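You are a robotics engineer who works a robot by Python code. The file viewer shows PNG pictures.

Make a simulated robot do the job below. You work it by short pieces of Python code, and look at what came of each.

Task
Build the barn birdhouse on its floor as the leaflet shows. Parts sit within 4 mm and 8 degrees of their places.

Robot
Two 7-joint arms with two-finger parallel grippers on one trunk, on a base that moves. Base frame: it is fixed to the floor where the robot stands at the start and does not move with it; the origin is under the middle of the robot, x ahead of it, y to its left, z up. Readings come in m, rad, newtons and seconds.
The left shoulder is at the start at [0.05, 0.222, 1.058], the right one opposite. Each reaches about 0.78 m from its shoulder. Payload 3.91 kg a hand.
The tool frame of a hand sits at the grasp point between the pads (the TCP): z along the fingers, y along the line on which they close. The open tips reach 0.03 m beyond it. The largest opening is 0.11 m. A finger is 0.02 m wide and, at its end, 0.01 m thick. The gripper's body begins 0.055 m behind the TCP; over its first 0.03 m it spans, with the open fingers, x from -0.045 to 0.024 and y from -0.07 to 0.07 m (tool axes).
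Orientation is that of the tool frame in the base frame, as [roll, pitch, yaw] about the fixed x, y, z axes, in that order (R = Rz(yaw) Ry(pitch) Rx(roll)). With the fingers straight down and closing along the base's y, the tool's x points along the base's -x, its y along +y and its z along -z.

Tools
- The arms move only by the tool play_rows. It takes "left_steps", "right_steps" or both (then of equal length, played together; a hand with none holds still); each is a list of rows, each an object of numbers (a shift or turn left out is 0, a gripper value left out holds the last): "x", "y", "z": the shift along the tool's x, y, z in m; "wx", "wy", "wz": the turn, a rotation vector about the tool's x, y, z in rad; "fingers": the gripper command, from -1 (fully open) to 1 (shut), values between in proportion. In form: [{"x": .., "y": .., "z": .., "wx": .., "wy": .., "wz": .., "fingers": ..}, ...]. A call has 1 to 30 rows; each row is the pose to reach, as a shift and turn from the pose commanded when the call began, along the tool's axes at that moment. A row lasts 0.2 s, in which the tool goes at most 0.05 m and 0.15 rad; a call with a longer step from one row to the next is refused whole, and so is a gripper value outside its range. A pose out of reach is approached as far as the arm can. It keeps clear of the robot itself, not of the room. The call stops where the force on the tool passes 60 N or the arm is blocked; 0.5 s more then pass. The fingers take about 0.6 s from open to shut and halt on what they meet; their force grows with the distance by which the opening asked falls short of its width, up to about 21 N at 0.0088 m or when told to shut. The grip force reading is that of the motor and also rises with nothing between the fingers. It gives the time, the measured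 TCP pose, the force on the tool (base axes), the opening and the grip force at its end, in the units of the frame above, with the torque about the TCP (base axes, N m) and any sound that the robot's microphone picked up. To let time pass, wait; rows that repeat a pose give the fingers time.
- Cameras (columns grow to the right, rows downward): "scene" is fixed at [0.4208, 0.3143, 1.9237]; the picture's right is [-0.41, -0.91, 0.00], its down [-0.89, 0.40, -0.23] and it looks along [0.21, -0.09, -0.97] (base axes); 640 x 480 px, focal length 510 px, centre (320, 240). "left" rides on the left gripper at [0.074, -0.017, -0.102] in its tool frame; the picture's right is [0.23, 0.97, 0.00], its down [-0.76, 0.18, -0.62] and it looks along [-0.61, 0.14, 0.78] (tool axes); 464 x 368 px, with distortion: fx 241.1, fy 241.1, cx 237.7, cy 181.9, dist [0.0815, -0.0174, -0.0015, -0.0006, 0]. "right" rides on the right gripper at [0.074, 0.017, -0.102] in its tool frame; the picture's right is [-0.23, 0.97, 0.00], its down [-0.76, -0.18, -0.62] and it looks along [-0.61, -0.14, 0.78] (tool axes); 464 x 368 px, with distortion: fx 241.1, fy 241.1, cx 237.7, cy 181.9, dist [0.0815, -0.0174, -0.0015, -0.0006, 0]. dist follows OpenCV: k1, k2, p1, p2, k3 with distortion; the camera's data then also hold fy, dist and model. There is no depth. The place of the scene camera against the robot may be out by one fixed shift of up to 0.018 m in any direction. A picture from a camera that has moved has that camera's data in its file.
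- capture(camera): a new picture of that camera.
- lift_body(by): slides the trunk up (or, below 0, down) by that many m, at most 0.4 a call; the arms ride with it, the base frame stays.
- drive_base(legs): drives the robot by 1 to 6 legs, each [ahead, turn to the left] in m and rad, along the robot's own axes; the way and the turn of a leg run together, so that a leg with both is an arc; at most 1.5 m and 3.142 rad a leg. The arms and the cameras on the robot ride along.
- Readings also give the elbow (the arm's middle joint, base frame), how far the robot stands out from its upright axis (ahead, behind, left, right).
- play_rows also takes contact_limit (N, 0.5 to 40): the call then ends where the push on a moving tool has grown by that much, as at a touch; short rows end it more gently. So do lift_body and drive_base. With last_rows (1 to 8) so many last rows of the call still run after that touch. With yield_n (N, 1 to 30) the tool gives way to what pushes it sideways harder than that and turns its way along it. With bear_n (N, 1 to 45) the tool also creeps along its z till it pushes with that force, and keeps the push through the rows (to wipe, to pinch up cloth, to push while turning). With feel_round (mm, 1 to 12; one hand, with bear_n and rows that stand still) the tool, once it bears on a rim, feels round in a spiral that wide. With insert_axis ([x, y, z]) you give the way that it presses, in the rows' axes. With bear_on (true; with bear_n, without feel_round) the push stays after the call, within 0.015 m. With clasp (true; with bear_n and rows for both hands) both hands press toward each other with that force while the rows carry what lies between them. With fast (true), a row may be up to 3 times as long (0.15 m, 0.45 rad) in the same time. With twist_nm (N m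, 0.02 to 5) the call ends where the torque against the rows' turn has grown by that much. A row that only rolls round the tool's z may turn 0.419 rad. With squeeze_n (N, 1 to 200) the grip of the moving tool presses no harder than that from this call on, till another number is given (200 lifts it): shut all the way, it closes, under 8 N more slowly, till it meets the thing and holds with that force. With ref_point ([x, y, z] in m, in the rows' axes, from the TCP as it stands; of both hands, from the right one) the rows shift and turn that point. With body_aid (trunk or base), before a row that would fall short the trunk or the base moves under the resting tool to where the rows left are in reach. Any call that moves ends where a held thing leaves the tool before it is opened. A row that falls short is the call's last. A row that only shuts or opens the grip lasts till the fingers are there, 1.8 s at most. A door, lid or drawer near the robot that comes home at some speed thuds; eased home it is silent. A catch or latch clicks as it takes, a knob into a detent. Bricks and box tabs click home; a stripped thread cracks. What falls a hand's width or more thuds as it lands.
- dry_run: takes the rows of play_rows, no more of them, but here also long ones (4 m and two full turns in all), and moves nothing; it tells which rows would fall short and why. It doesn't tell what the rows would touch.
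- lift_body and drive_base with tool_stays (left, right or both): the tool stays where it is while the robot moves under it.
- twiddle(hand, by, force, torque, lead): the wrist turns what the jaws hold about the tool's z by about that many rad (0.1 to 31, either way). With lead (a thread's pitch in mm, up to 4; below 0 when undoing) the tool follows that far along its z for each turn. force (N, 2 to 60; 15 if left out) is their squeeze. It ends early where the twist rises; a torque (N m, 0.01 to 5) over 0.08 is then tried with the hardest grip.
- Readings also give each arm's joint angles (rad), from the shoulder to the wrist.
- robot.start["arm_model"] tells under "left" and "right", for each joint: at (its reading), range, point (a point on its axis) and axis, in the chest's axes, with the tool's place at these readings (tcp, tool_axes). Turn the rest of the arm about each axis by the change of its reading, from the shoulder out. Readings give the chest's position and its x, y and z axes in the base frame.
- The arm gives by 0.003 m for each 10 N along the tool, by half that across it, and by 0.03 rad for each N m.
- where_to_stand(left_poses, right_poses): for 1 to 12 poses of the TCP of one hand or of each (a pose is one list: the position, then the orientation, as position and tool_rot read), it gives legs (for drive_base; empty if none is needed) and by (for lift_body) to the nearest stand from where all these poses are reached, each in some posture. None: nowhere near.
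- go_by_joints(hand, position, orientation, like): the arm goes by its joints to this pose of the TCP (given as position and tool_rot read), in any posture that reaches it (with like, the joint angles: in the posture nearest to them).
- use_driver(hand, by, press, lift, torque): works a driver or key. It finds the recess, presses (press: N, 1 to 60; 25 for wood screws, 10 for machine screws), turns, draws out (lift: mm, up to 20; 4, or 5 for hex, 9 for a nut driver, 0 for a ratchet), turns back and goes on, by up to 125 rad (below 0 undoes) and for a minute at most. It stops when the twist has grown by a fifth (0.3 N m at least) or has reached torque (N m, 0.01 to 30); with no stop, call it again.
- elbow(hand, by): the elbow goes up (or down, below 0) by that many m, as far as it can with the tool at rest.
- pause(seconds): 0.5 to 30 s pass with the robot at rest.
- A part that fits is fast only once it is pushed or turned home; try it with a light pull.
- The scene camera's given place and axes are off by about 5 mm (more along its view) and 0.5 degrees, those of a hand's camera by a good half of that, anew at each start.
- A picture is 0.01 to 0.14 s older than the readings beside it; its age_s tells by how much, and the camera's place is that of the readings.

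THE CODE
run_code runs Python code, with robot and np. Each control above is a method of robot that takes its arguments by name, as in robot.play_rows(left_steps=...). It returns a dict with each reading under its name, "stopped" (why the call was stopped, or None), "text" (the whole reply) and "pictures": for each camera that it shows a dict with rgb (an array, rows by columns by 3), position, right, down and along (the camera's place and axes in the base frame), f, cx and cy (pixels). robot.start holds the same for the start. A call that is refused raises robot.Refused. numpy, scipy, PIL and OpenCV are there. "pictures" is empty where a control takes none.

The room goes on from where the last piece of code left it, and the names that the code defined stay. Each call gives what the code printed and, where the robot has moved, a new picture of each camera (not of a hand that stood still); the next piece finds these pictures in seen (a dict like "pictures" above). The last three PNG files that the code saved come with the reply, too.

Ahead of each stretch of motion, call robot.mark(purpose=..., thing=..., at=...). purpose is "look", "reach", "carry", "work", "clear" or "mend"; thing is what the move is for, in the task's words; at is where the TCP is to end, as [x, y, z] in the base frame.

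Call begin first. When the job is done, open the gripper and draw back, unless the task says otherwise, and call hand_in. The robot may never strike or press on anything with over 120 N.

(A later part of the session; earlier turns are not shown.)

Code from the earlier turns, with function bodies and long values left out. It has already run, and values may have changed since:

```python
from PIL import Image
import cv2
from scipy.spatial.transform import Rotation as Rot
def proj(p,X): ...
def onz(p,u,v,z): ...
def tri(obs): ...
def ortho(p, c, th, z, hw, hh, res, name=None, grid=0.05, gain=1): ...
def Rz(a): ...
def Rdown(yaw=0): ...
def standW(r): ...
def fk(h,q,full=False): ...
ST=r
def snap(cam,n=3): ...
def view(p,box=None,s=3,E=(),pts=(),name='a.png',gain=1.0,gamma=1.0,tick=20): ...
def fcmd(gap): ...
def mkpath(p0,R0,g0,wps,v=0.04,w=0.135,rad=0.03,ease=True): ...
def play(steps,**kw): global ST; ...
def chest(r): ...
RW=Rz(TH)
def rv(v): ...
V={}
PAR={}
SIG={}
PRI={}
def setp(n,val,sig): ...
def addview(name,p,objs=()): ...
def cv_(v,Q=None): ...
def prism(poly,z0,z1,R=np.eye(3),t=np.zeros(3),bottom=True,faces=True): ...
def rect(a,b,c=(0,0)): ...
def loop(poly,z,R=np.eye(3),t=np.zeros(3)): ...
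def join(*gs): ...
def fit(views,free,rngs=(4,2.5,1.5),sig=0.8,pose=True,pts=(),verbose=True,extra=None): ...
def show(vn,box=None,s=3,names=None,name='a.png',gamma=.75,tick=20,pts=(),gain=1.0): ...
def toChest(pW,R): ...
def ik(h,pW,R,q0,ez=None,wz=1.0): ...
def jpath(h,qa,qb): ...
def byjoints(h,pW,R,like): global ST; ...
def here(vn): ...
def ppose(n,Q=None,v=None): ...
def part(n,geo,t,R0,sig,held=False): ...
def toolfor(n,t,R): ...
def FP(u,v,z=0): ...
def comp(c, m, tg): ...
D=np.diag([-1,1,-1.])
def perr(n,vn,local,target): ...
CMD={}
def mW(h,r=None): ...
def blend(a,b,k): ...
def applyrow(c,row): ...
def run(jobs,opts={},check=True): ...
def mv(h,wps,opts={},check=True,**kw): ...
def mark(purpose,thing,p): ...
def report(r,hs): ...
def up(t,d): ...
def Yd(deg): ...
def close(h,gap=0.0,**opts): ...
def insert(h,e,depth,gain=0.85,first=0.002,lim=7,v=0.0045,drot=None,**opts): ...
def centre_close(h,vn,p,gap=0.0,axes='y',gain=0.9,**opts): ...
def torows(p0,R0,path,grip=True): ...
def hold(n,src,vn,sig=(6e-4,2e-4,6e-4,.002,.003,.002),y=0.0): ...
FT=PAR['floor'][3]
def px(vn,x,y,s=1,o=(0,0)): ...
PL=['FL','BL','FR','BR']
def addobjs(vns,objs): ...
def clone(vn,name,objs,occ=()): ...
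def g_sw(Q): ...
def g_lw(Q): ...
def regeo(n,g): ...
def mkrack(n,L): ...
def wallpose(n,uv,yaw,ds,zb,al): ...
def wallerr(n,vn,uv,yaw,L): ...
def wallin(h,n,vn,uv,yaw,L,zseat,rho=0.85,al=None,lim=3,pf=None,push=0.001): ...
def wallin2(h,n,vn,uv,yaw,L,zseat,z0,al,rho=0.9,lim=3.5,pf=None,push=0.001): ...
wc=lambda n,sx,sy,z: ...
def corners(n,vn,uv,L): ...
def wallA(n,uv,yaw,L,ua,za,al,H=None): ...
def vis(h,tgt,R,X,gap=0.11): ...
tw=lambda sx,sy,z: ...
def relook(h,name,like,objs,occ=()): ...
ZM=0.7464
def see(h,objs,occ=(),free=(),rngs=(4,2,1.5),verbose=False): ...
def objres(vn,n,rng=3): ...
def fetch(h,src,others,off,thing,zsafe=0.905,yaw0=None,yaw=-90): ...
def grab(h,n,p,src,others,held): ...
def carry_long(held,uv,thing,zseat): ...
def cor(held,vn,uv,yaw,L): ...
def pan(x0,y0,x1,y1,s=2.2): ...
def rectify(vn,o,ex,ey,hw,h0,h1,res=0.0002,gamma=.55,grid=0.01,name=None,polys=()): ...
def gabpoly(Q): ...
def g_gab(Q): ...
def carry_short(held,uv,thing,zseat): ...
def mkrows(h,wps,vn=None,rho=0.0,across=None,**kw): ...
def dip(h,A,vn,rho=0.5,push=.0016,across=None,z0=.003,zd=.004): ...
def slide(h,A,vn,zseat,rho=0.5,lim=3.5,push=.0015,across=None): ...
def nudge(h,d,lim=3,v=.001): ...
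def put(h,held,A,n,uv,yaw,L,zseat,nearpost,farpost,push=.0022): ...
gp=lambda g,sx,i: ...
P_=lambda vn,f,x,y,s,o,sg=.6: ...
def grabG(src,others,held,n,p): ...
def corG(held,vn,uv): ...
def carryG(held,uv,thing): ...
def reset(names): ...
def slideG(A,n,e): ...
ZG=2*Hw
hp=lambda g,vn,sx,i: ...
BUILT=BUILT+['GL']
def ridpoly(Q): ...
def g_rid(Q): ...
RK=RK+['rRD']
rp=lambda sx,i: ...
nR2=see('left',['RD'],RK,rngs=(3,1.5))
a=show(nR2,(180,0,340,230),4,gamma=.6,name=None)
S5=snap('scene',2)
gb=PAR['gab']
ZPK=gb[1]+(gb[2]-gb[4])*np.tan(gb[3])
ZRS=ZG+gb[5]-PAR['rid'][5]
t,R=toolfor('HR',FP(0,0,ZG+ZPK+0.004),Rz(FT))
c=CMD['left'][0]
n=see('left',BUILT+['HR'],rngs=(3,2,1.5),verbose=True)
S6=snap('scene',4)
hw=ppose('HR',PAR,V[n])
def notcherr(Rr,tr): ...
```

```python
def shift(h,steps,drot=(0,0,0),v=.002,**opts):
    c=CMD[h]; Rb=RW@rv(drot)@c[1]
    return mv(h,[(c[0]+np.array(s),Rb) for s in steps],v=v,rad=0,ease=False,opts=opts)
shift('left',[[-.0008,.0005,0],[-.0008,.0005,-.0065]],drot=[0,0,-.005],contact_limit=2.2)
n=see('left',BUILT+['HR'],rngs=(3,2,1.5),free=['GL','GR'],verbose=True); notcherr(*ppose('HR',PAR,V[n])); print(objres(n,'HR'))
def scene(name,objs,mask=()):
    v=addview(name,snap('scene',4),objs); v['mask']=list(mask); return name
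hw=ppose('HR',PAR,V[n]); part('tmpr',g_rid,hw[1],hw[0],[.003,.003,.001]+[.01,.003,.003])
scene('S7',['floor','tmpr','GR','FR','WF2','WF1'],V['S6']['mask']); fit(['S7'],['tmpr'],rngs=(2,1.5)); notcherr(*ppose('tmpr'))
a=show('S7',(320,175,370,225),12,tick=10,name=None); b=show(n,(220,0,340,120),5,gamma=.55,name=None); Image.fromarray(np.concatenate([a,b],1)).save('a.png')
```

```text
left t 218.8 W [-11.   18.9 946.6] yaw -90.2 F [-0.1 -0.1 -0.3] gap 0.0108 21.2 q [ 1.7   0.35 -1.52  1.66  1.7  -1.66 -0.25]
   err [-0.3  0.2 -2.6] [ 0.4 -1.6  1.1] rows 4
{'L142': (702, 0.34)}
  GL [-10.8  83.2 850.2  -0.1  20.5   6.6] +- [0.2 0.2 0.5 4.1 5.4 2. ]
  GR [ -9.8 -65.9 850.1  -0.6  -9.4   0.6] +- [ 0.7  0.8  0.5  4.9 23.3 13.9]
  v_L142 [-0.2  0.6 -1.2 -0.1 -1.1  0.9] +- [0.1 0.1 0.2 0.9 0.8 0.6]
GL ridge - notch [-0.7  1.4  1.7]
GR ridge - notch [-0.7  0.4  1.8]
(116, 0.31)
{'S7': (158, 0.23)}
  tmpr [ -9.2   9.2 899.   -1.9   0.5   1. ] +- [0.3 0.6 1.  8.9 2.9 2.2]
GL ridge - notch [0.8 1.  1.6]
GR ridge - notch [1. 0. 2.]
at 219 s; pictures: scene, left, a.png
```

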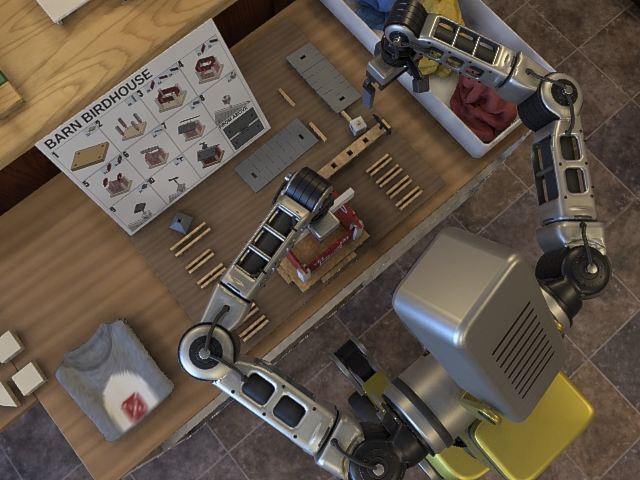

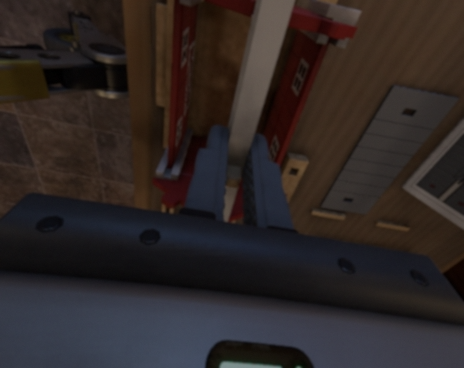

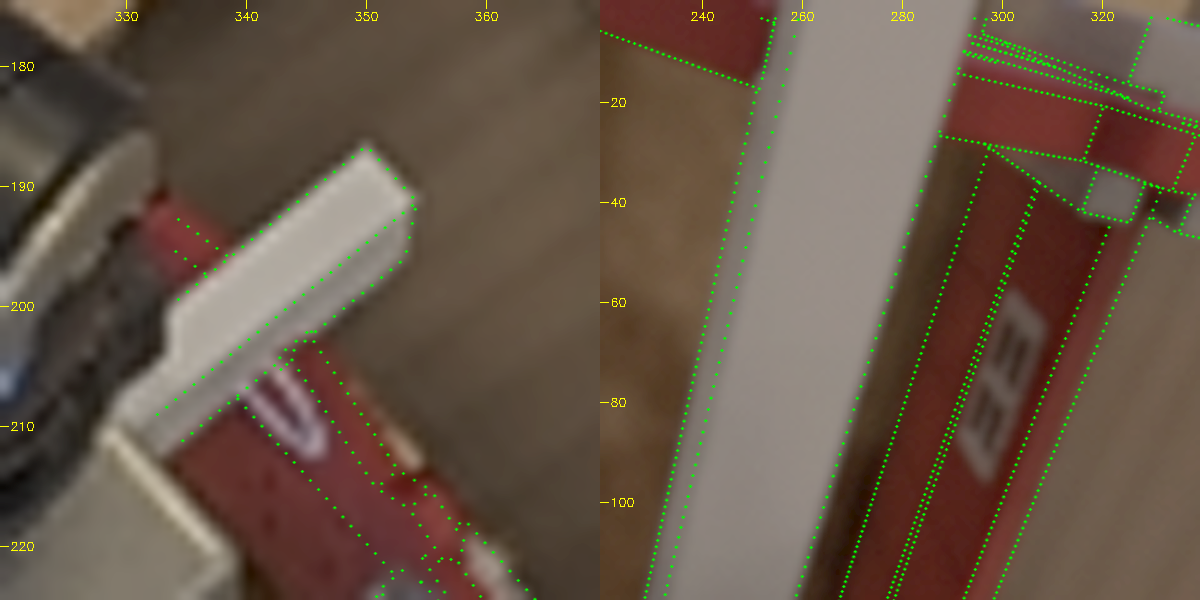

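```python
PAR['GR'][:3]=[-.0105,-.0669,.8504]; PAR['GR'][4]=-.014
shift('left',[[0,-.0004,-.001],[0,-.0004,-.015]],contact_limit=2.5)
n=see('left',BUILT+['HR'],rngs=(3,2,1.5),free=['GL'],verbose=True); notcherr(*ppose('HR',PAR,V[n])); print(objres(n,'HR'),'seat would read',-5-PAR['rid'][5]*1000)
hw=ppose('HR',PAR,V[n]); part('tmpr',g_rid,hw[1],hw[0],[.003,.003,.001]+[.01,.003,.003])
scene('S8',['floor','tmpr','GR','FR','WF2','WF1'],V['S6']['mask']); fit(['S8'],['tmpr'],rngs=(2,1.5)); notcherr(*ppose('tmpr'))
a=show('S8',(320,175,370,225),12,tick=10,name=None); b=show(n,(220,0,340,120),5,gamma=.55,name=None); Image.fromarray(np.concatenate([a,b],1)).save('a.png')
```

```text
left t 221.2 W [-10.1  16.8 935.3] yaw -90.2 F [ 0.3 -0.2  1.4] gap 0.0108 21.0 q [ 1.68  0.35 -1.53  1.67  1.68 -1.64 -0.24]
  !! ["stopped in row 8 (left hand): the force on the tool changed by as much as was asked; the commanded pose now lies on the row's line, as far along as the tool got"]
   err [ 0.6 -1.6  0. ] [ 0.4 -1.6  1.1] rows 8
{'L143': (705, 0.36)}
  GL [-10.1  83.2 850.3  -2.3  23.3   8.2] +- [ 0.8  0.2  0.5  4.2 32.8  2.5]
  v_L143 [ 0.   1.  -1.4  0.4 -0.5 -0.2] +- [0.1 0.1 0.1 0.9 0.8 0.6]
GL ridge - notch [ -1.5   0.3 -10.7]
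GR ridge - notch [  0.3   0.4 -10.9]
(107, 0.46) seat would read -9.517161164011966
{'S8': (149, 0.21)}
  tmpr [ -9.7   8.4 886.5  -2.3   0.4   1.3] +- [0.3 0.6 1.  9.  2.9 2.3]
GL ridge - notch [ -0.6   0.1 -10.9]
GR ridge - notch [  1.4   0.3 -10.7]
at 221 s; pictures: scene, left, a.png
```

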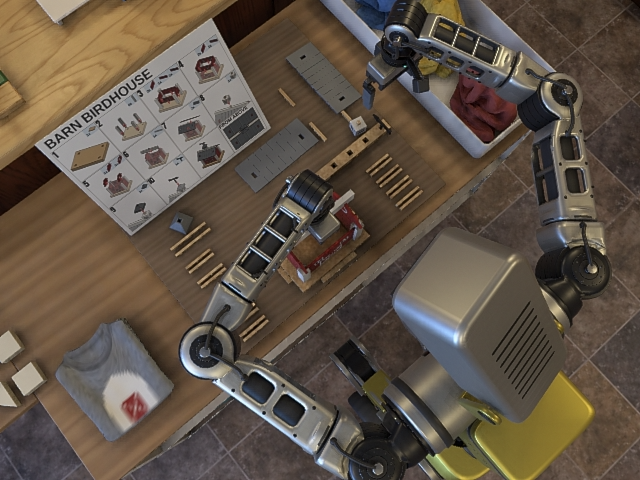

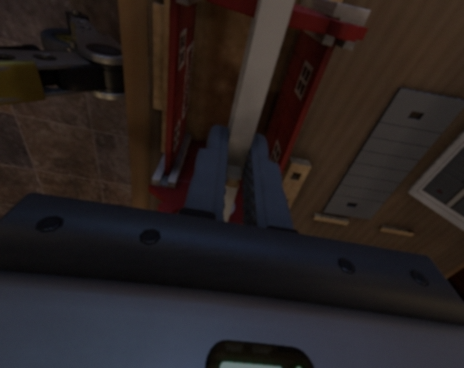

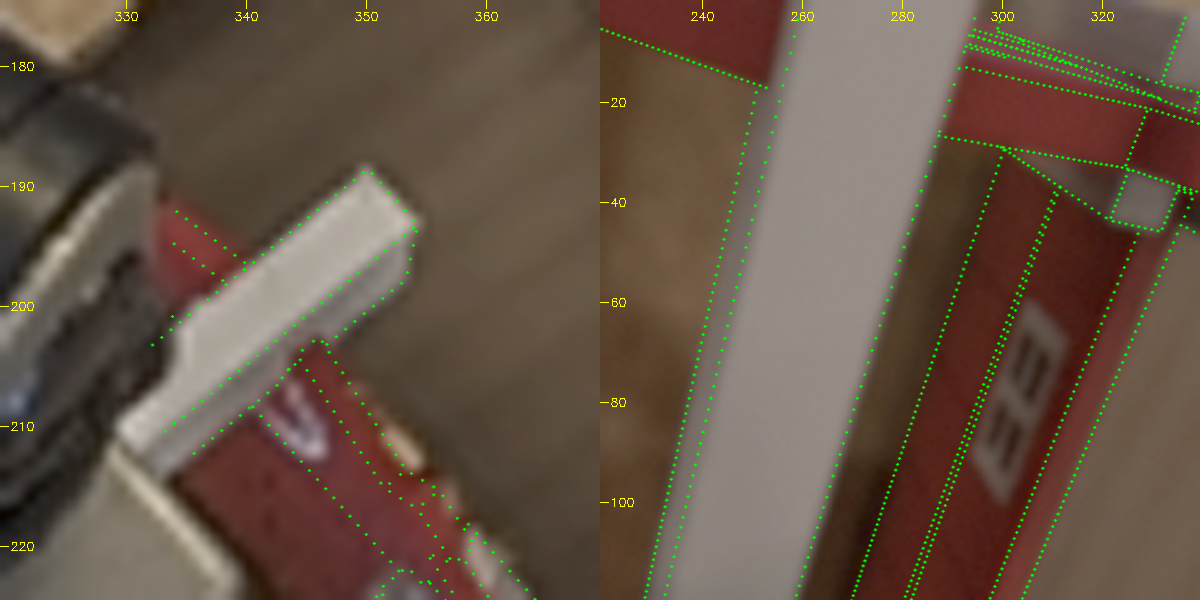

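```python
hw=ppose('HR',PAR,V[n]); part('RG',g_rid,FP(0,0,0.1203),Rz(FT),[.0015,.001,.001,.004,.03,.01])
# cap: half base, skirt height, half top, height, half hole
setp('cap_d',[.021,.006,.007,.024,.004],[.003,.003,.003,.005,.002])
def g_cap(Q):
    a,s,b,H,hh=Q['cap_d']; A_=np.c_[rect(a,a),np.full(4,s)]; B_=np.c_[rect(b,b),np.full(4,H)]
    g=prism(rect(a,a),0,s); E=np.concatenate([np.stack([A_,B_],1),np.stack([B_,np.roll(B_,-1,0)],1)])
    return join(g,(E,[B_]+[np.array([A_[i],A_[(i+1)%4],B_[(i+1)%4],B_[i]]) for i in range(4)]),loop(rect(hh,hh),H))
part('CAP',g_cap,[.227,.228,ZM],Rz(np.radians(32.5)),[.01,.01,.0007,.001,.001,.1])
cpt=lambda i,j,k:(lambda Q:(lambda R,t,d:t+R@np.array([i*d[[0,0,2][k]],j*d[[0,0,2][k]],[0,d[1],d[3]][k]]))(*ppose('CAP',Q),Q['cap_d']))
clone(nR2,'Lc1',['CAP'],['RD']); clone('L116','Lc2',['CAP'],['RD']); clone('S8','Sc',['CAP']); V['Sc']['mask']=[]
cpts=[P_('Lc1',cpt(1,1,0),563,530,4,(180,0),1),P_('Lc1',cpt(1,1,1),575,560,4,(180,0)),P_('Lc1',cpt(1,-1,1),586,752,4,(180,0)),P_('Lc1',cpt(1,1,2),510,722,4,(180,0)),P_('Lc1',cpt(1,-1,2),517,783,4,(180,0)),P_('Lc1',cpt(-1,-1,2),437,790,4,(180,0)),
P_('Lc2',cpt(1,1,0),935,756,4,(200,0),1),P_('Lc2',cpt(1,1,1),962,790,4,(200,0),1),P_('Sc',cpt(1,1,1),296,175,8,(140,190),.7),P_('Sc',cpt(-1,1,1),232,300,8,(140,190),.7),P_('Sc',cpt(1,-1,1),424,218,8,(140,190),.7)]
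print([(a[0],(proj(cv_(V[a[0]]),a[1](PAR))[0]-a[2:4]).round(0)) for a in cpts])
fit(['Lc1','Lc2','Sc'],['cap_d','CAP'],rngs=(0,0),pts=cpts,pose=False,verbose=False)
fit(['Lc1','Lc2','Sc'],['cap_d','CAP'],rngs=(2,1.5),pts=cpts,pose=False)
a=show('Lc1',(260,120,340,210),6,gamma=.55,name=None); b=show('Sc',(160,202,200,247),12,name=None); Image.fromarray(np.concatenate([a,b],1)).save('a.png')
```

```text
[('Lc1', array([  3., -10.])), ('Lc1', array([  3., -13.])), ('Lc1', array([  6., -11.])), ('Lc1', array([  6., -14.])), ('Lc1', array([  7., -12.])), ('Lc1', array([ 6., -9.])), ('Lc2', array([ 5., -8.])), ('Lc2', array([  3., -11.])), ('Sc', array([-10.,  18.])), ('Sc', array([15.,  8.])), ('Sc', array([-19.,  -4.]))]
{'Lc1': (52, 0.58), 'Lc2': (55, 0.36), 'Sc': (13, 0.38)}
  cap_d [20.3  9.5  6.1 29.   5.9] +- [0.1 0.2 0.2 0.3 0.6]
  CAP [ 226.5  220.8  744.2    0.2    0.  -164. ] +- [0.2 0.2 0.3 1.  1.  8. ]
at 221 s; pictures: a.png
```

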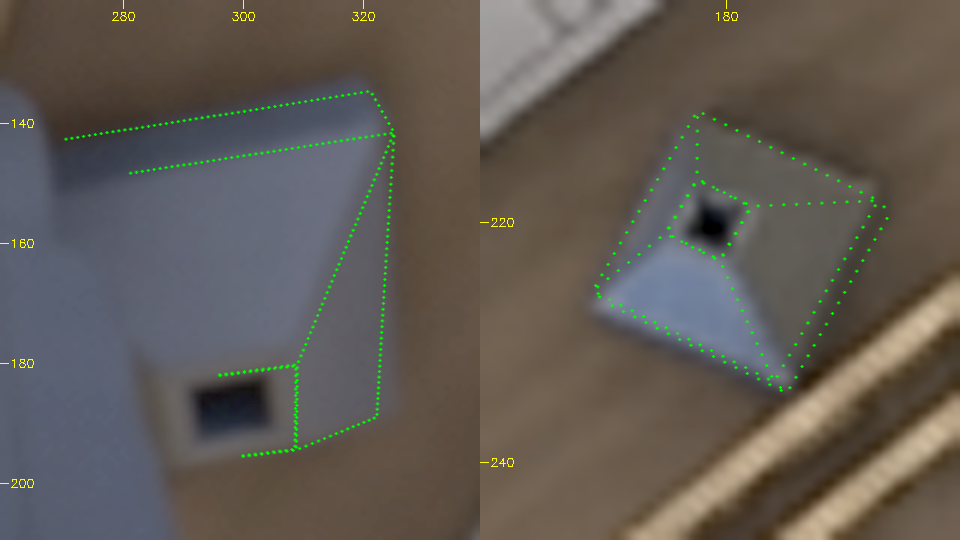

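```python
setp('cap_d',[.021,.006,.007,.024,.0035],[.003,.003,.003,.005,.001])
part('CAP',g_cap,[.227,.222,ZM],Rz(np.radians(29)),[.01,.01,.0007,.001,.001,.1])
cpts=cpts[:8]+[P_('Sc',cpt(1,-1,1),296,175,8,(140,190),.7),P_('Sc',cpt(1,1,1),232,300,8,(140,190),.7),P_('Sc',cpt(-1,-1,1),424,218,8,(140,190),.7)]
fit(['Lc1','Lc2','Sc'],['cap_d','CAP'],rngs=(0,0),pts=cpts,pose=False,verbose=False); PAR['cap_d'][4]=0.0036
fit(['Lc1','Lc2','Sc'],['cap_d','CAP'],rngs=(2,1.5),pts=cpts,pose=False)
a=show('Lc1',(260,120,340,210),6,gamma=.55,name=None); b=show('Sc',(160,202,200,247),12,name=None); c_=show('Lc2',(380,175,450,265),6,gamma=.55,name=None); Image.fromarray(np.concatenate([a,b,c_],1)).save('a.png')
clone('S0','Sc0',['CAP']); keep=PAR['CAP'].copy(); fit(['Sc0'],['CAP'],rngs=(1.5,),pose=False); PAR['CAP']=keep
```

```text
{'Lc1': (89, 0.17), 'Lc2': (90, 0.11), 'Sc': (14, 0.27)}
  cap_d [21.1  9.3  6.  27.6  4.7] +- [0.1 0.2 0.2 0.3 0.5]
  CAP [225.5 221.4 746.6   0.3  -0.1 -21.2] +- [0.1 0.1 0.2 1.  1.  3.8]
{'Sc0': (14, 0.06)}
  CAP [225.6 221.4 746.4   0.   -0.   -4.2] +- [ 0.6  0.4  0.7  1.   1.  25.8]
at 221 s; pictures: a.png
```

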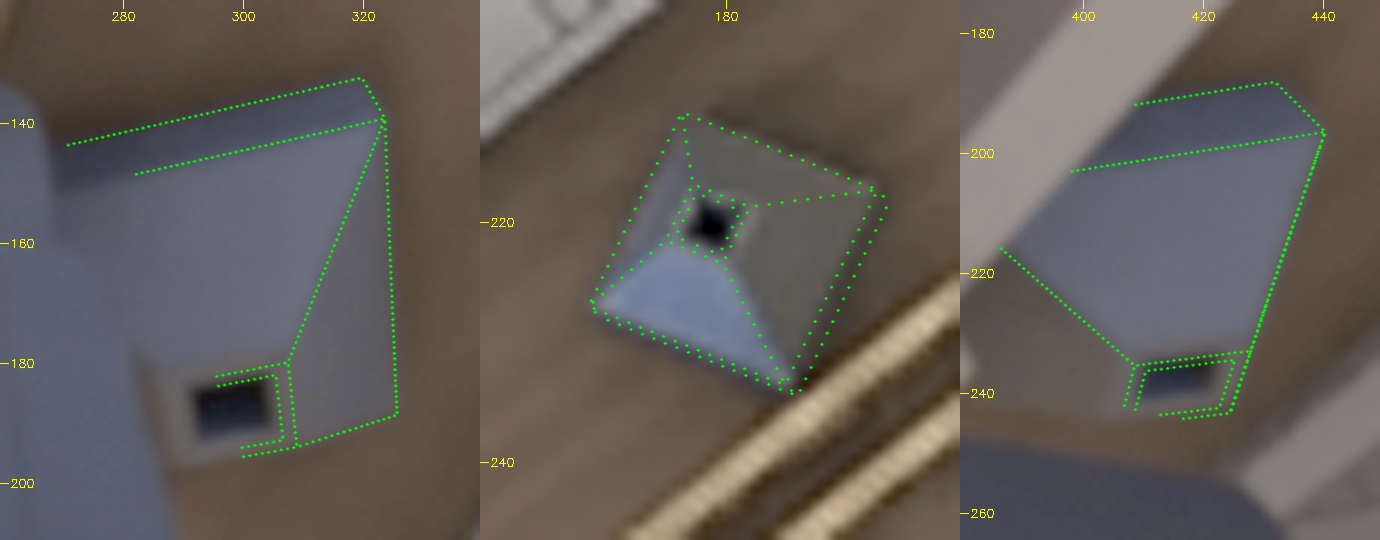

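```python
PAR['cap_d'][4]=PRI['cap_d'][4]=0.0035; SIG['cap_d'][4]=0.0002
BUILT=BUILT+['RG']
def Lean(yawdeg,b): # lean about the closing axis, top toward the camera side
    return Rdown(np.radians(yawdeg))@rv([0,-np.radians(b),0])
Rc,tc=ppose('CAP'); ycap=np.degrees(np.arctan2(Rc[1,0],Rc[0,0])); BC=17
R=Lean(ycap,BC); zt=(RW.T@R)[:,2]; print(ycap,zt)
tip=np.array([tc[0],tc[1],ZM+0.0025+0.01*np.sin(np.radians(BC))]); pc_=tip-0.03*zt
print(ik('left',pc_,R,np.array([1.41,0.5,-1.57,.8,1.53,-1.4,0.5])))
c=CMD['left']; mark('reach','cap',pc_)
mv('left',[(up(c[0],0.045),Yd(-90)),(np.array([0.10,0.14,0.93]),Lean(-30,8),0.056),(up(pc_,0.05)-0.01*zt,R),(up(pc_,0.012),R)],pre=[(None,None,0.03)],rad=0.02,v=[0.025,0.04,0.04,0.015])
nC=see('left',['CAP'],RK,verbose=True); print((here(nC)[0]-pc_)*1000)
show(nC,(120,0,464,245),3.5,gamma=.55);
```

```text
27.78686089852677 [ 0.2587  0.1363 -0.9563]
(array([ 1.3979,  0.3099, -1.6441,  0.696 ,  1.315 , -1.1825,  0.9534]), np.float64(1.6070214027719378e-08), array([ 0.3349,  0.294 , -0.0513]))
left t 226.5 W [219.  217.  789.9] yaw 27.5 F [-0.8  0.6 -0.3] gap 0.056 0.0 q [ 1.44  0.32 -1.7   0.71  1.37 -1.18  0.96]
   err [ 1.2 -0.2 -2.6] [-2.1 -1.4 -5.1] rows 23
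{'L144': (164, 0.33)}
  v_L144 [-0.5 -0.2  1.1  0.3 -0.1  0.1] +- [0.2 0.1 0.3 1.  1.  1. ]
[ 0.7418 -0.1964 11.3895]
at 226 s; pictures: scene, left, a.png
```

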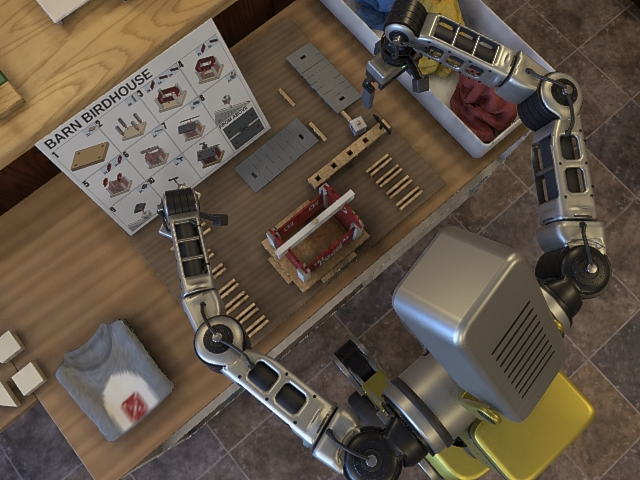

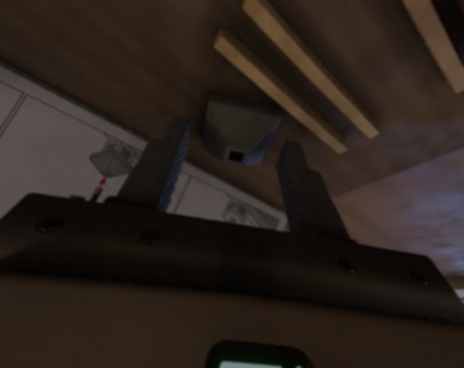

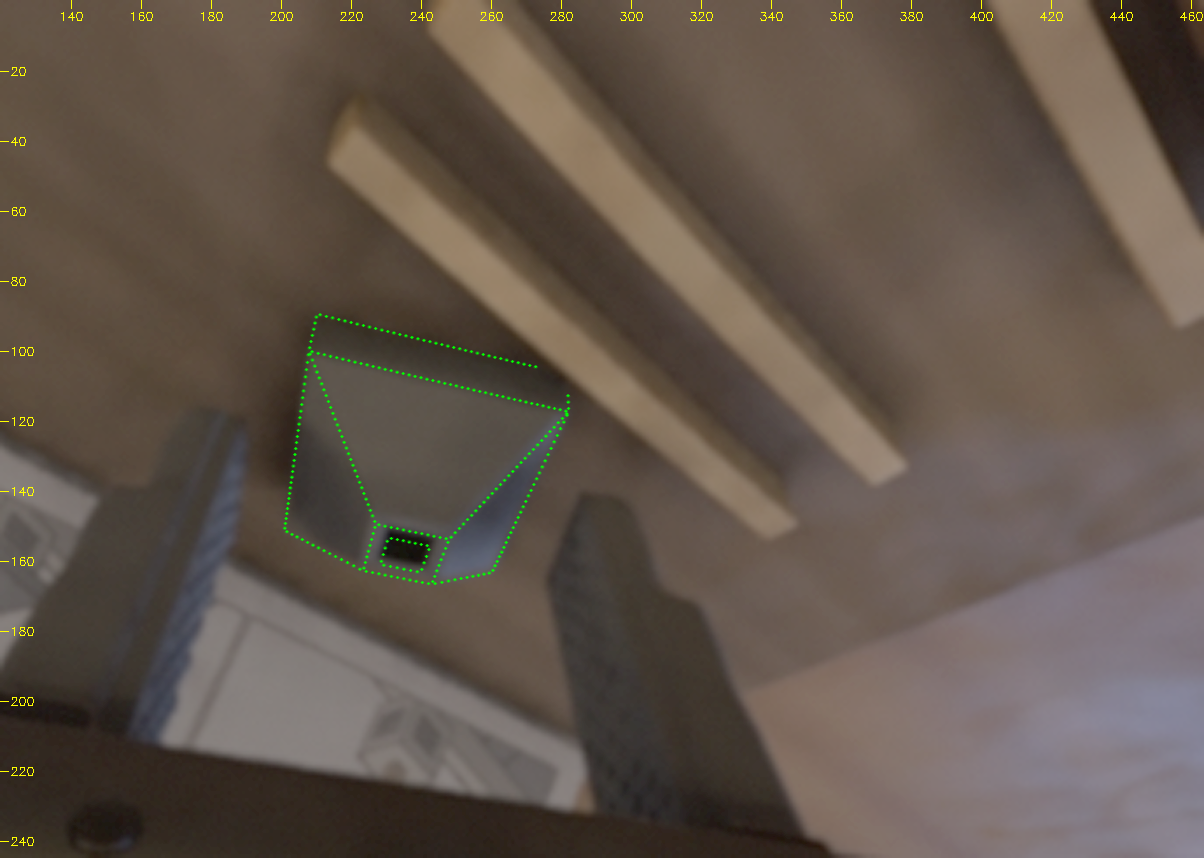

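```python
r=shift('left',[[-.0003,0,-.0125]],v=.004,contact_limit=3)
nC2=see('left',['CAP'],RK); print((here(nC2)[0]-pc_)*1000)
if r['stopped']: shift('left',[[0,0,.001]])
close('left')
nC3=see('left',['CAP'],RK,rngs=(3,1.5))
Rk,tk=ppose('CAP'); tt,RR=here(nC3); th_=RR.T@(tk-tt); th_[1]=0; w_=Rot.from_matrix(RR.T@Rk@D).as_rotvec(); print(th_*1000,w_)
part('HC',g_cap,th_,rv([0,w_[1],0])@D,[.001,.0003,.001,.004,.01,.004],True)
c=CMD['left']; pw=np.array([0.17,0.21,0.955]); mark('carry','cap',pw)
mv('left',[(up(c[0],0.03),RW@c[1]),(pw,Lean(5,BC))],rad=0.015,v=[0.015,0.04])
nL=see('left',['HC'],rngs=(3,1.5),free=['HC'],verbose=True)
show(nL,(0,60,464,260),3.2,gamma=.6);
```

```text
left t 228.2 W [219.  214.6 780.7] yaw 27.5 F [ 0.2 -0.5  0. ] gap 0.056 0.1 q [ 1.42  0.31 -1.7   0.7   1.36 -1.16  0.96]
  !! ["stopped in row 4 (left hand): the force on the tool changed by as much as was asked; the commanded pose now lies on the row's line, as far along as the tool got"]
   err [ 1.5 -2.6 -0.1] [-2.1 -1.4 -5.1] rows 4
[-0.9499 -2.0545  0.0916]
left t 228.6 W [218.2 215.8 781.7] yaw 27.5 F [ 0.3 -0.1 -0.8] gap 0.056 0.0 q [ 1.42  0.31 -1.7   0.7   1.36 -1.17  0.96]
   err [ 0.7 -1.5 -0.1] [-2.1 -1.4 -5.1] rows 1
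left t 229.6 W [218.2 216.  781.8] yaw 27.5 F [ 1.4 -0.5  0.5] gap 0.0416 20.9 q [ 1.42  0.31 -1.7   0.7   1.36 -1.17  0.96]
   err [ 0.7 -1.3  0. ] [-2.1 -1.4 -5.1] rows 1
[ 1.4805  0.     35.7199] [-0.0029  0.297  -0.0043]
left t 231.5 W [169.9 210.6 953.7] yaw 5.0 F [ 0.5  0.2 -0.5] gap 0.0416 20.8 q [ 1.7   0.6  -1.59  1.24  1.46 -1.43  0.73]
   err [-0.1  0.6 -1.3] [-0.1 -5.3  0.2] rows 7
{'L147': (156, 0.26)}
  HC [-0.   0.3 37.   2.1 24.5 -1.1] +- [0.2 0.1 0.3 3.2 4.8 2.9]
  v_L147 [-0.  0. -0.  0.  0. -0.] +- [0.7 0.7 0.7 1.  1.  1. ]
at 231 s; pictures: scene, left, a.png
```

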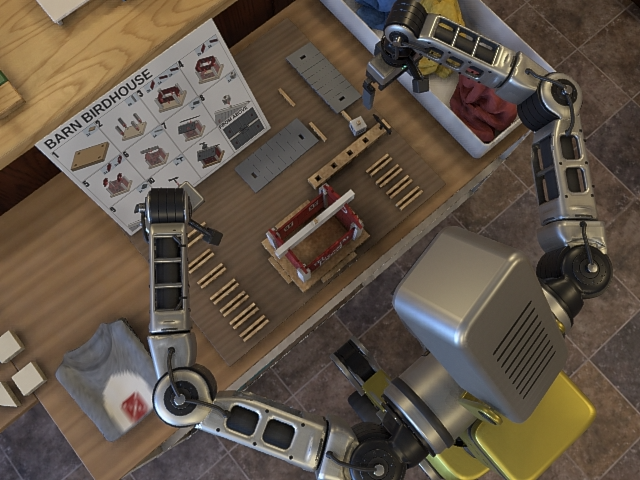

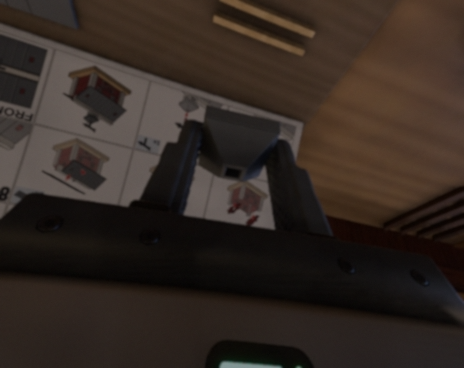

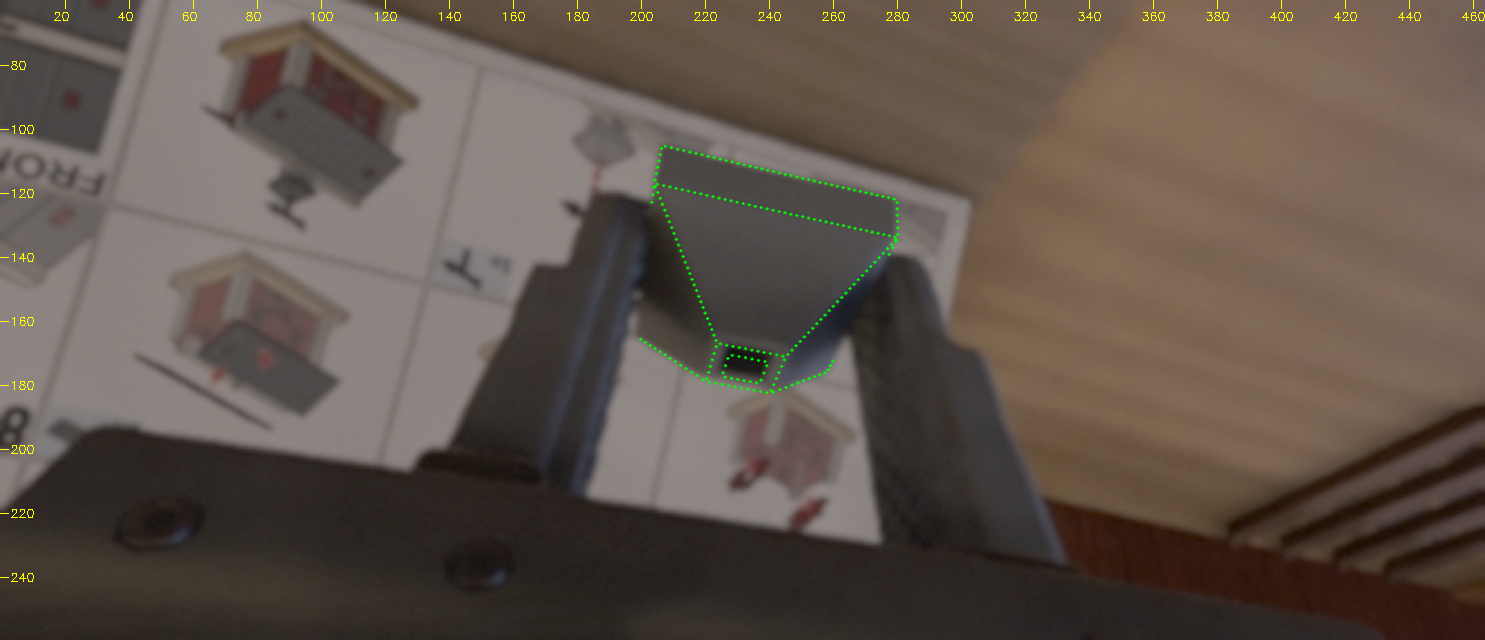

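```python
import inspect
import dis
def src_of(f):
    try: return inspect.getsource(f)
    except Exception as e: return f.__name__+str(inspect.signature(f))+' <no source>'
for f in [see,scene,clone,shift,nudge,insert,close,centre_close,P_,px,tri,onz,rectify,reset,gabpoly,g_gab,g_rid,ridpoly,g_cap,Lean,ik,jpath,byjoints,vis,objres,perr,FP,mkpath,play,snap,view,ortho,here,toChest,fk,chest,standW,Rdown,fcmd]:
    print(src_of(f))
for k in ['gab','rid','cap_d','floor','GL','GR','RG','HC']: print(k,(PAR[k]*1000).round(1))
print(BUILT); print(list(V)[-40:])
```

```text
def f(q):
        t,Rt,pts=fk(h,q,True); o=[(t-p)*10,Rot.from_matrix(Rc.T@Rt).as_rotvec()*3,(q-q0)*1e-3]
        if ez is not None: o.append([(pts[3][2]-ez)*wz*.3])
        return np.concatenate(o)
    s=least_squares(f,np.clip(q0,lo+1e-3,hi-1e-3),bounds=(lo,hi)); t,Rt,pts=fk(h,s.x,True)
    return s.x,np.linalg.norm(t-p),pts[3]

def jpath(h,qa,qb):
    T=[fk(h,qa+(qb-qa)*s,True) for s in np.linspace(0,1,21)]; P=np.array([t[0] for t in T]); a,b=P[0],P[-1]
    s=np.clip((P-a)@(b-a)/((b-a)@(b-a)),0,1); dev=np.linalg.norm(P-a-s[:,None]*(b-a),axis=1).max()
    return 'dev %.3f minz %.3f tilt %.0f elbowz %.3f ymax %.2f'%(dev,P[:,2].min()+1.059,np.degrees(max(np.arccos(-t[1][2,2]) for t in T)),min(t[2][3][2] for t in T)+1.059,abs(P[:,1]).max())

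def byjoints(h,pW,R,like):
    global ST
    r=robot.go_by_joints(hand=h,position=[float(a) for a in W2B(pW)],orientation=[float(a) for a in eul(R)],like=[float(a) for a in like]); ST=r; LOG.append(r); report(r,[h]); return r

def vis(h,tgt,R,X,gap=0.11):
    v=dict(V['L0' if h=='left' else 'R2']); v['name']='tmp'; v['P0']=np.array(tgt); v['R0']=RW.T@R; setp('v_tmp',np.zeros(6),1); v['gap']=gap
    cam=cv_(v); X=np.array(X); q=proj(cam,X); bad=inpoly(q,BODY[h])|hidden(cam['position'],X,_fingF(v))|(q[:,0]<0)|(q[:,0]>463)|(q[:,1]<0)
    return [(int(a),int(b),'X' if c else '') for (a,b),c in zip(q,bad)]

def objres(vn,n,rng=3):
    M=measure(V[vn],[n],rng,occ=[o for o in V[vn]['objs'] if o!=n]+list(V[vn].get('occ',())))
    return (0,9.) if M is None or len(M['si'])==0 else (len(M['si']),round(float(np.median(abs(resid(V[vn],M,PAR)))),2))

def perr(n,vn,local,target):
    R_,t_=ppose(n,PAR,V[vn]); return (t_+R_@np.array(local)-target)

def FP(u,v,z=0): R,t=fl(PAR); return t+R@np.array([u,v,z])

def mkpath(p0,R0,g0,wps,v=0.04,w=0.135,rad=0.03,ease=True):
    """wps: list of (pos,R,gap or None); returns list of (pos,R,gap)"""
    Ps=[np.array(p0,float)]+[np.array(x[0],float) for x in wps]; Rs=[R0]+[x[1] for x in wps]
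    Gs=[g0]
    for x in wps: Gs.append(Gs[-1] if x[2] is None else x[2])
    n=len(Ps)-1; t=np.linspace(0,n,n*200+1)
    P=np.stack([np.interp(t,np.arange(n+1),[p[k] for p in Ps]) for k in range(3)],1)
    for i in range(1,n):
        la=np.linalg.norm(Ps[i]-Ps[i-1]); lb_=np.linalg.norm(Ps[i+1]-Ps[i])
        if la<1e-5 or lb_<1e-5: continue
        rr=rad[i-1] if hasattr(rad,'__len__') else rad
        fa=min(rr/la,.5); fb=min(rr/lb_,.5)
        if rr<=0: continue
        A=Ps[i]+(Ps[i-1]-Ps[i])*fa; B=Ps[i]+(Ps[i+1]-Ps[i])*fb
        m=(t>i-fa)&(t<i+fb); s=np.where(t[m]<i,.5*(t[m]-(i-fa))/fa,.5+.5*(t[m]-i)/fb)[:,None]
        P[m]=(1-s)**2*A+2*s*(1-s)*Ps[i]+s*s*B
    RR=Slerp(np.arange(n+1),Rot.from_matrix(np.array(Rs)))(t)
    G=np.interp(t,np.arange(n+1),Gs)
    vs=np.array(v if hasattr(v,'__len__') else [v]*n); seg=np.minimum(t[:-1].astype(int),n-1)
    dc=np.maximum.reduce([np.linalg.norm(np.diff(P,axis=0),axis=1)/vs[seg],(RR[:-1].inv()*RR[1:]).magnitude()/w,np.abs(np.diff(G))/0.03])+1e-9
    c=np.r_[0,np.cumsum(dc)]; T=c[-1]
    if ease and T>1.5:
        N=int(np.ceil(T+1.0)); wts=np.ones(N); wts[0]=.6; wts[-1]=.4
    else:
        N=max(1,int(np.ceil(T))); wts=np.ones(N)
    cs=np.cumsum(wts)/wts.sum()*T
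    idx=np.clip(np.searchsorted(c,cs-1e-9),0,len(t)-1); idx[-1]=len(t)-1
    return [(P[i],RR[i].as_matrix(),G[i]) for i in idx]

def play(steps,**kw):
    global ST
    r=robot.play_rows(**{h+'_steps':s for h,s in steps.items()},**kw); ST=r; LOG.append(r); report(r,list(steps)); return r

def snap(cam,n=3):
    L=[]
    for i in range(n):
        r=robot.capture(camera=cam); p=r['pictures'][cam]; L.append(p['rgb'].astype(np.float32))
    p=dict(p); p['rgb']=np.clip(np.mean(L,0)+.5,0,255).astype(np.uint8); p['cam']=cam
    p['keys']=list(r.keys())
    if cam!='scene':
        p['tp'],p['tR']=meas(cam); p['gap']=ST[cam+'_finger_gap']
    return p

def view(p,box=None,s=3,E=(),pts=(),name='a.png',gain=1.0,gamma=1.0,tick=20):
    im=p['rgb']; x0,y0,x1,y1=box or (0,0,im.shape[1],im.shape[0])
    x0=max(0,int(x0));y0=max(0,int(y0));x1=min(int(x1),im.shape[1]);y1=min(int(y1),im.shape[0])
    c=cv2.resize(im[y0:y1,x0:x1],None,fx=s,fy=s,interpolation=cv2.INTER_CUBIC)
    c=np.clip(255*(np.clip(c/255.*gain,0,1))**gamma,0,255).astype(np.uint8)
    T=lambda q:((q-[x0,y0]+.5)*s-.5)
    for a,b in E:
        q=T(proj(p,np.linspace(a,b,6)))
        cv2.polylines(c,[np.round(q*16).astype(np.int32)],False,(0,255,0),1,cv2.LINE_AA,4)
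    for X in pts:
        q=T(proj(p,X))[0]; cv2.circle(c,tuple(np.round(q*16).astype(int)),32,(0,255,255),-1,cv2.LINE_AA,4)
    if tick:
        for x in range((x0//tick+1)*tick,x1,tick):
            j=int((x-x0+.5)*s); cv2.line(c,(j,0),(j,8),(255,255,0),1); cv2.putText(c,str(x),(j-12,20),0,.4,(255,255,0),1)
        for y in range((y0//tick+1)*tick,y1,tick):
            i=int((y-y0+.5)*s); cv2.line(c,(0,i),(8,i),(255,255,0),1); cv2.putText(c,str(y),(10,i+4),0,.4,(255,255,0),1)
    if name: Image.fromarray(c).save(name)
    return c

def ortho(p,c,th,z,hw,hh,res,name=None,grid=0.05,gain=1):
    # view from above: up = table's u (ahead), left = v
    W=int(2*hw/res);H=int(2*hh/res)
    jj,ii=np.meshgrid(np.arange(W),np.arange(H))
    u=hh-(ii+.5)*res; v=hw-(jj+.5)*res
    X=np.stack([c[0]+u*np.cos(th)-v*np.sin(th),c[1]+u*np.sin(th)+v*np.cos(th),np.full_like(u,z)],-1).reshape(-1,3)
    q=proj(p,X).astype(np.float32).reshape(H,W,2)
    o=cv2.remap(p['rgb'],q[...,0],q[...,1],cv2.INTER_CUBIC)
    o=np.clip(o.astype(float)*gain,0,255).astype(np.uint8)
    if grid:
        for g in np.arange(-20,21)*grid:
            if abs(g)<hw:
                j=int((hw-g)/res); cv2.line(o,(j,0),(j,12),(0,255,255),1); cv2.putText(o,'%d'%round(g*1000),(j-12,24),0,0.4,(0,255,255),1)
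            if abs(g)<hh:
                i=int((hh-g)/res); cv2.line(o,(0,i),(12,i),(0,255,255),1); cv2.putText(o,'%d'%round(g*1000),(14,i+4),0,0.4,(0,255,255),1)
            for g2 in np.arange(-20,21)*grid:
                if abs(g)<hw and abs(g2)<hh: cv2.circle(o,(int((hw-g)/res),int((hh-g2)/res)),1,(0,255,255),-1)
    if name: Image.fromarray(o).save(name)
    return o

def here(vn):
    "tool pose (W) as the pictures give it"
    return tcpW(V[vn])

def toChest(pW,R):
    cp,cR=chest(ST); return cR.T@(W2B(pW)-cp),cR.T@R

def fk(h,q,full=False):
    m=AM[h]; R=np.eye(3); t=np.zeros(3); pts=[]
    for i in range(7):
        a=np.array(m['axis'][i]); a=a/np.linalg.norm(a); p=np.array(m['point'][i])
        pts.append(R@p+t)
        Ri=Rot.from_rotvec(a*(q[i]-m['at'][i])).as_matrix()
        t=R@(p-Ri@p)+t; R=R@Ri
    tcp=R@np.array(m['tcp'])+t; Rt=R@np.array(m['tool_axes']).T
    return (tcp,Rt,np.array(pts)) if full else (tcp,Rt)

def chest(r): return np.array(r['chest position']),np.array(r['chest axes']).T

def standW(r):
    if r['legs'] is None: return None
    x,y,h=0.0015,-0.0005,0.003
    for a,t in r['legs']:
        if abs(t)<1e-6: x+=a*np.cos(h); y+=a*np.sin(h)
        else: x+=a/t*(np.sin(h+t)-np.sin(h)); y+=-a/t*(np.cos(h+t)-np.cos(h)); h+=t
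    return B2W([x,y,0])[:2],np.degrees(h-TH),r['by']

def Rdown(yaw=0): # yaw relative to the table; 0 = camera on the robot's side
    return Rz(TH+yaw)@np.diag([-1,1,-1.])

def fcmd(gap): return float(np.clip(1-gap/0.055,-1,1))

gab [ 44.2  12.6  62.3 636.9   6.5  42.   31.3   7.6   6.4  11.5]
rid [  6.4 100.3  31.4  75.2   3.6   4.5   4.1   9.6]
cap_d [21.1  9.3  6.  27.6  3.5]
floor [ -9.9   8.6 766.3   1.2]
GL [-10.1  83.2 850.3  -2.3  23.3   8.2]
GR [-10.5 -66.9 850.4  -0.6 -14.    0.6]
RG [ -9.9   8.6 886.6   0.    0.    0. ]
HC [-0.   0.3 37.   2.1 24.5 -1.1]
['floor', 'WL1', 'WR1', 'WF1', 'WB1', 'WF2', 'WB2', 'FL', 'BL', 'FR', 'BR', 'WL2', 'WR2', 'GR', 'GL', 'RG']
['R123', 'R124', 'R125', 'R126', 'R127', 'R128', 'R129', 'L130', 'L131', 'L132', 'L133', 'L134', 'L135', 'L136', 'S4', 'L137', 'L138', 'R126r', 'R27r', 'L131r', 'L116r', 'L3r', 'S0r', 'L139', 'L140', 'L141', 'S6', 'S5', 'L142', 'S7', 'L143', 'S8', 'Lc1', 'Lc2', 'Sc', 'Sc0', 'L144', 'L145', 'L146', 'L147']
at 231 s; pictures: none, as the robot has not moved
```

```python
pS=snap('scene',6); pRr=snap('right',4); pLl=snap('left',3)
view(pS,(120,60,440,330),4,name='s.png',gamma=.8)
view(pRr,None,2,name='r.png',gamma=.8)
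view(pLl,None,2,name='l.png',gamma=.8)
```

```text
at 231 s; pictures: s.png, r.png, l.png
```

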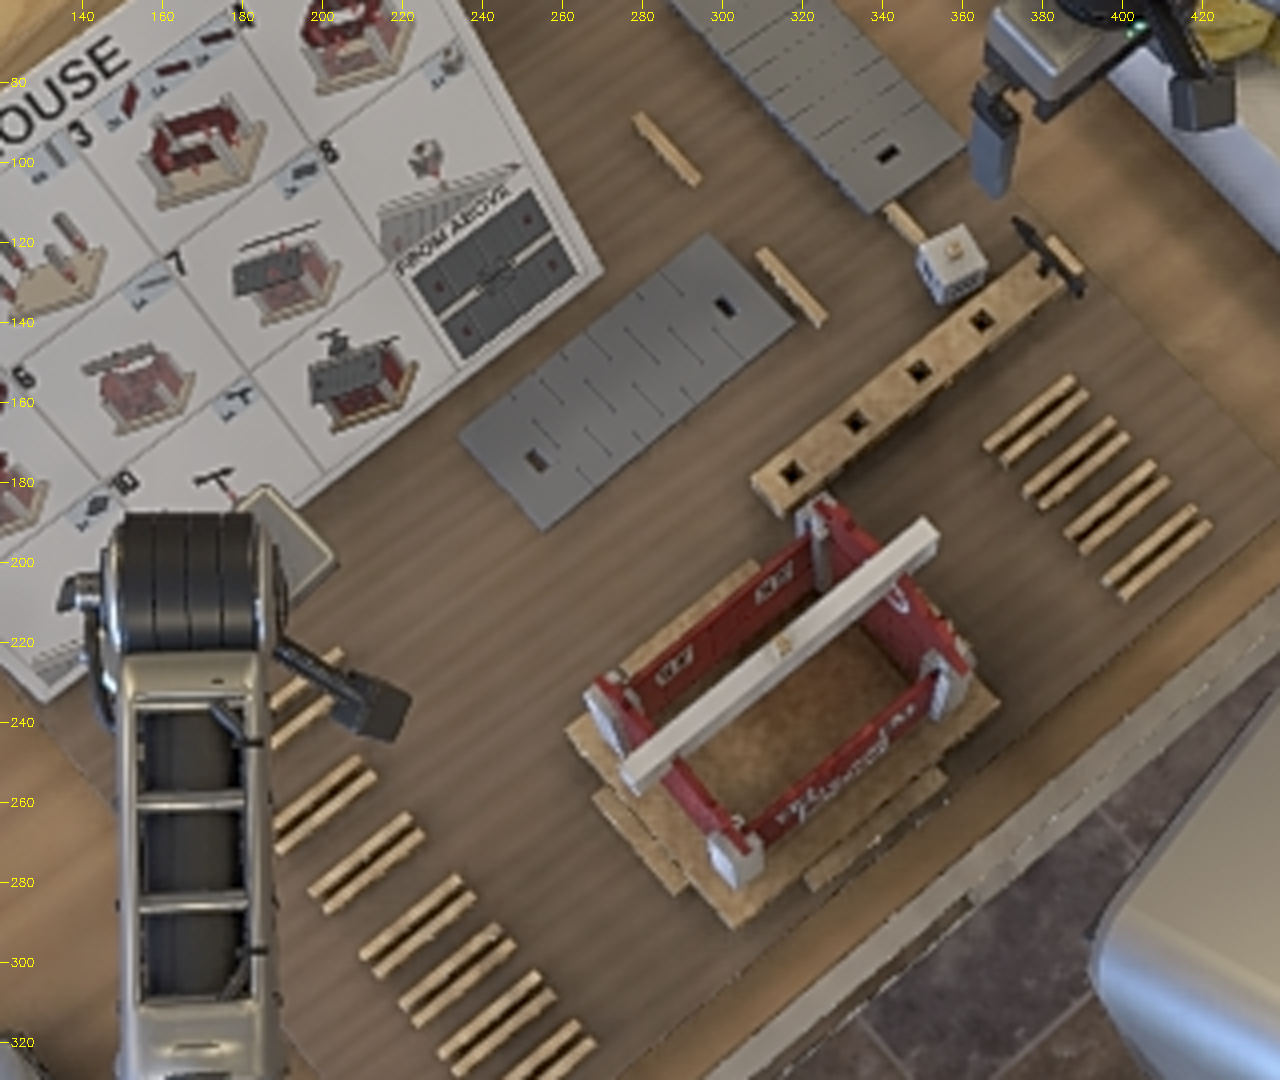

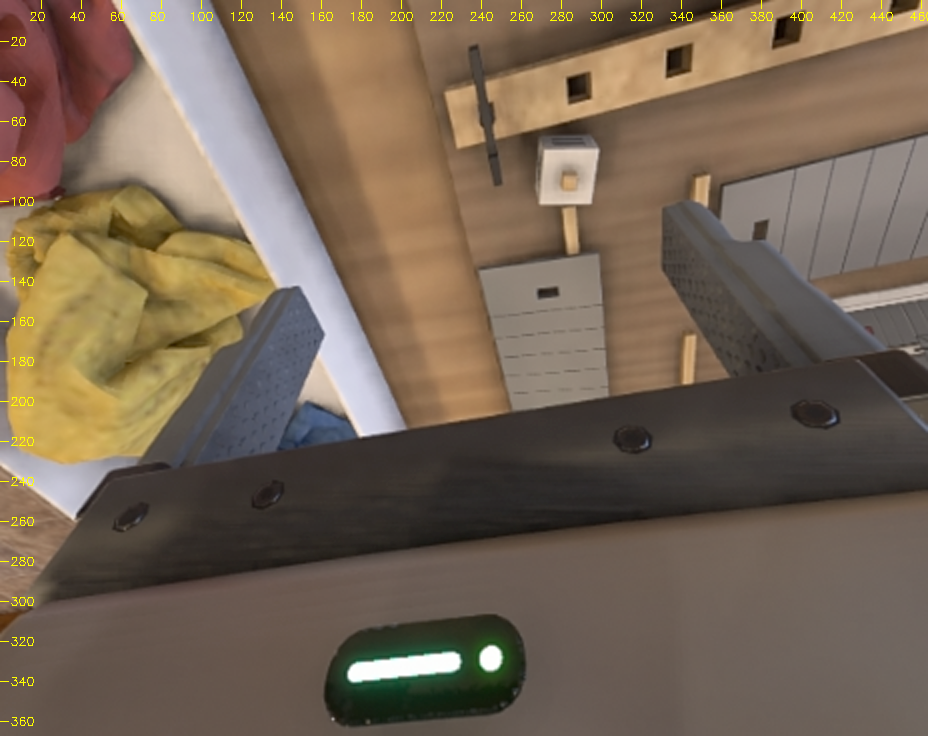

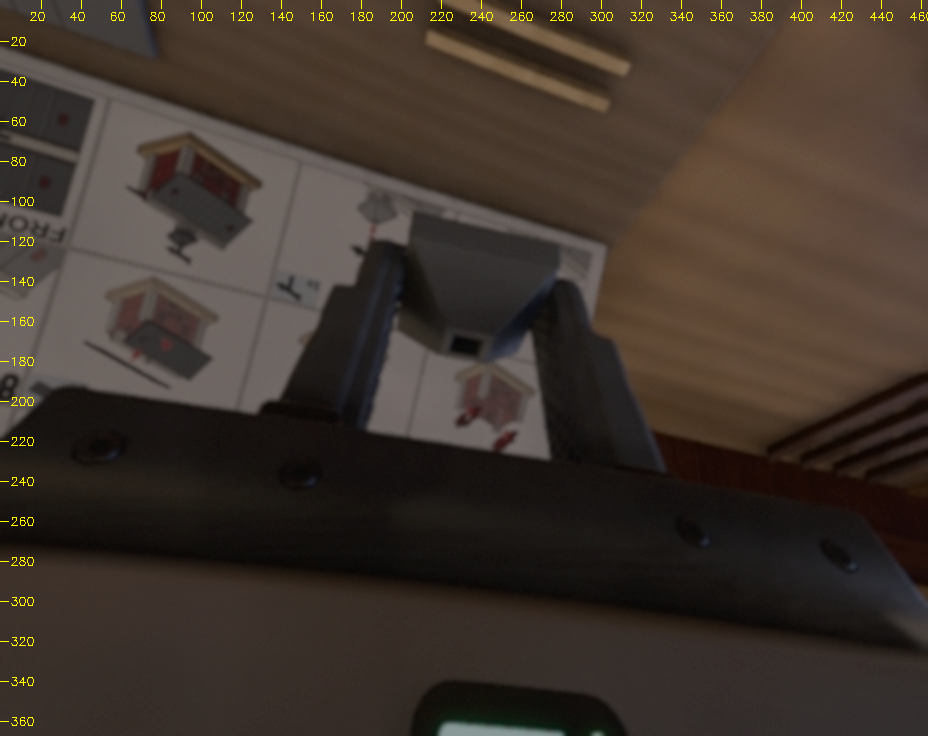

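```python
pS=snap('scene',12)
v=addview('S9',pS,BUILT); v['mask']=[]
print(PAR['m_scene']*1000)
def top(vn,c,z,hw,hh,res,name=None,gamma=.7,grid=.02,polys=()):
    cam=cv_(V[vn]); Wd=int(2*hw/res); Ht=int(2*hh/res); jj,ii=np.meshgrid(np.arange(Wd),np.arange(Ht))
    X=np.stack([c[0]+hh-(ii+.5)*res,c[1]+hw-(jj+.5)*res,np.full(ii.shape,z)],-1).reshape(-1,3)
    q=proj(cam,X).astype(np.float32).reshape(Ht,Wd,2)
    o=cv2.remap(cam['rgb'],q[...,0],q[...,1],cv2.INTER_CUBIC); o=(255*(o/255.)**gamma).astype(np.uint8)
    if grid:
        for k in range(-40,41):
            g=k*grid
            if abs(g-c[1])<hw: cv2.putText(o,'%d'%round(g*1000),(int((c[1]+hw-g)/res)-12,12),0,.35,(0,255,255),1)
            if abs(g-c[0])<hh: cv2.putText(o,'%d'%round(g*1000),(2,int((c[0]+hh-g)/res)+4),0,.35,(0,255,255),1)
            for k2 in range(-40,41):
                g2=k2*grid
                if abs(g-c[1])<hw and abs(g2-c[0])<hh: cv2.circle(o,(int((c[1]+hw-g)/res),int((c[0]+hh-g2)/res)),1,(0,255,255),-1)
    if name: Image.fromarray(o).save(name)
    return o
top('S9',(0.25,-0.15),ZM+.005,.24,.2,.0004,'a.png')
top('S9',(0.39,0.12),ZM,.24,.17,.0004,'b.png',grid=0,gamma=1)
top('L147',(0.33,0.12),ZM,.2,.1,.0003,'c.png',grid=0,gamma=.5)
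```

```text
[  2.0383  -2.2327 -16.333   -7.7544  -0.9016  -1.3881]
at 231 s; pictures: a.png, b.png, c.png
```

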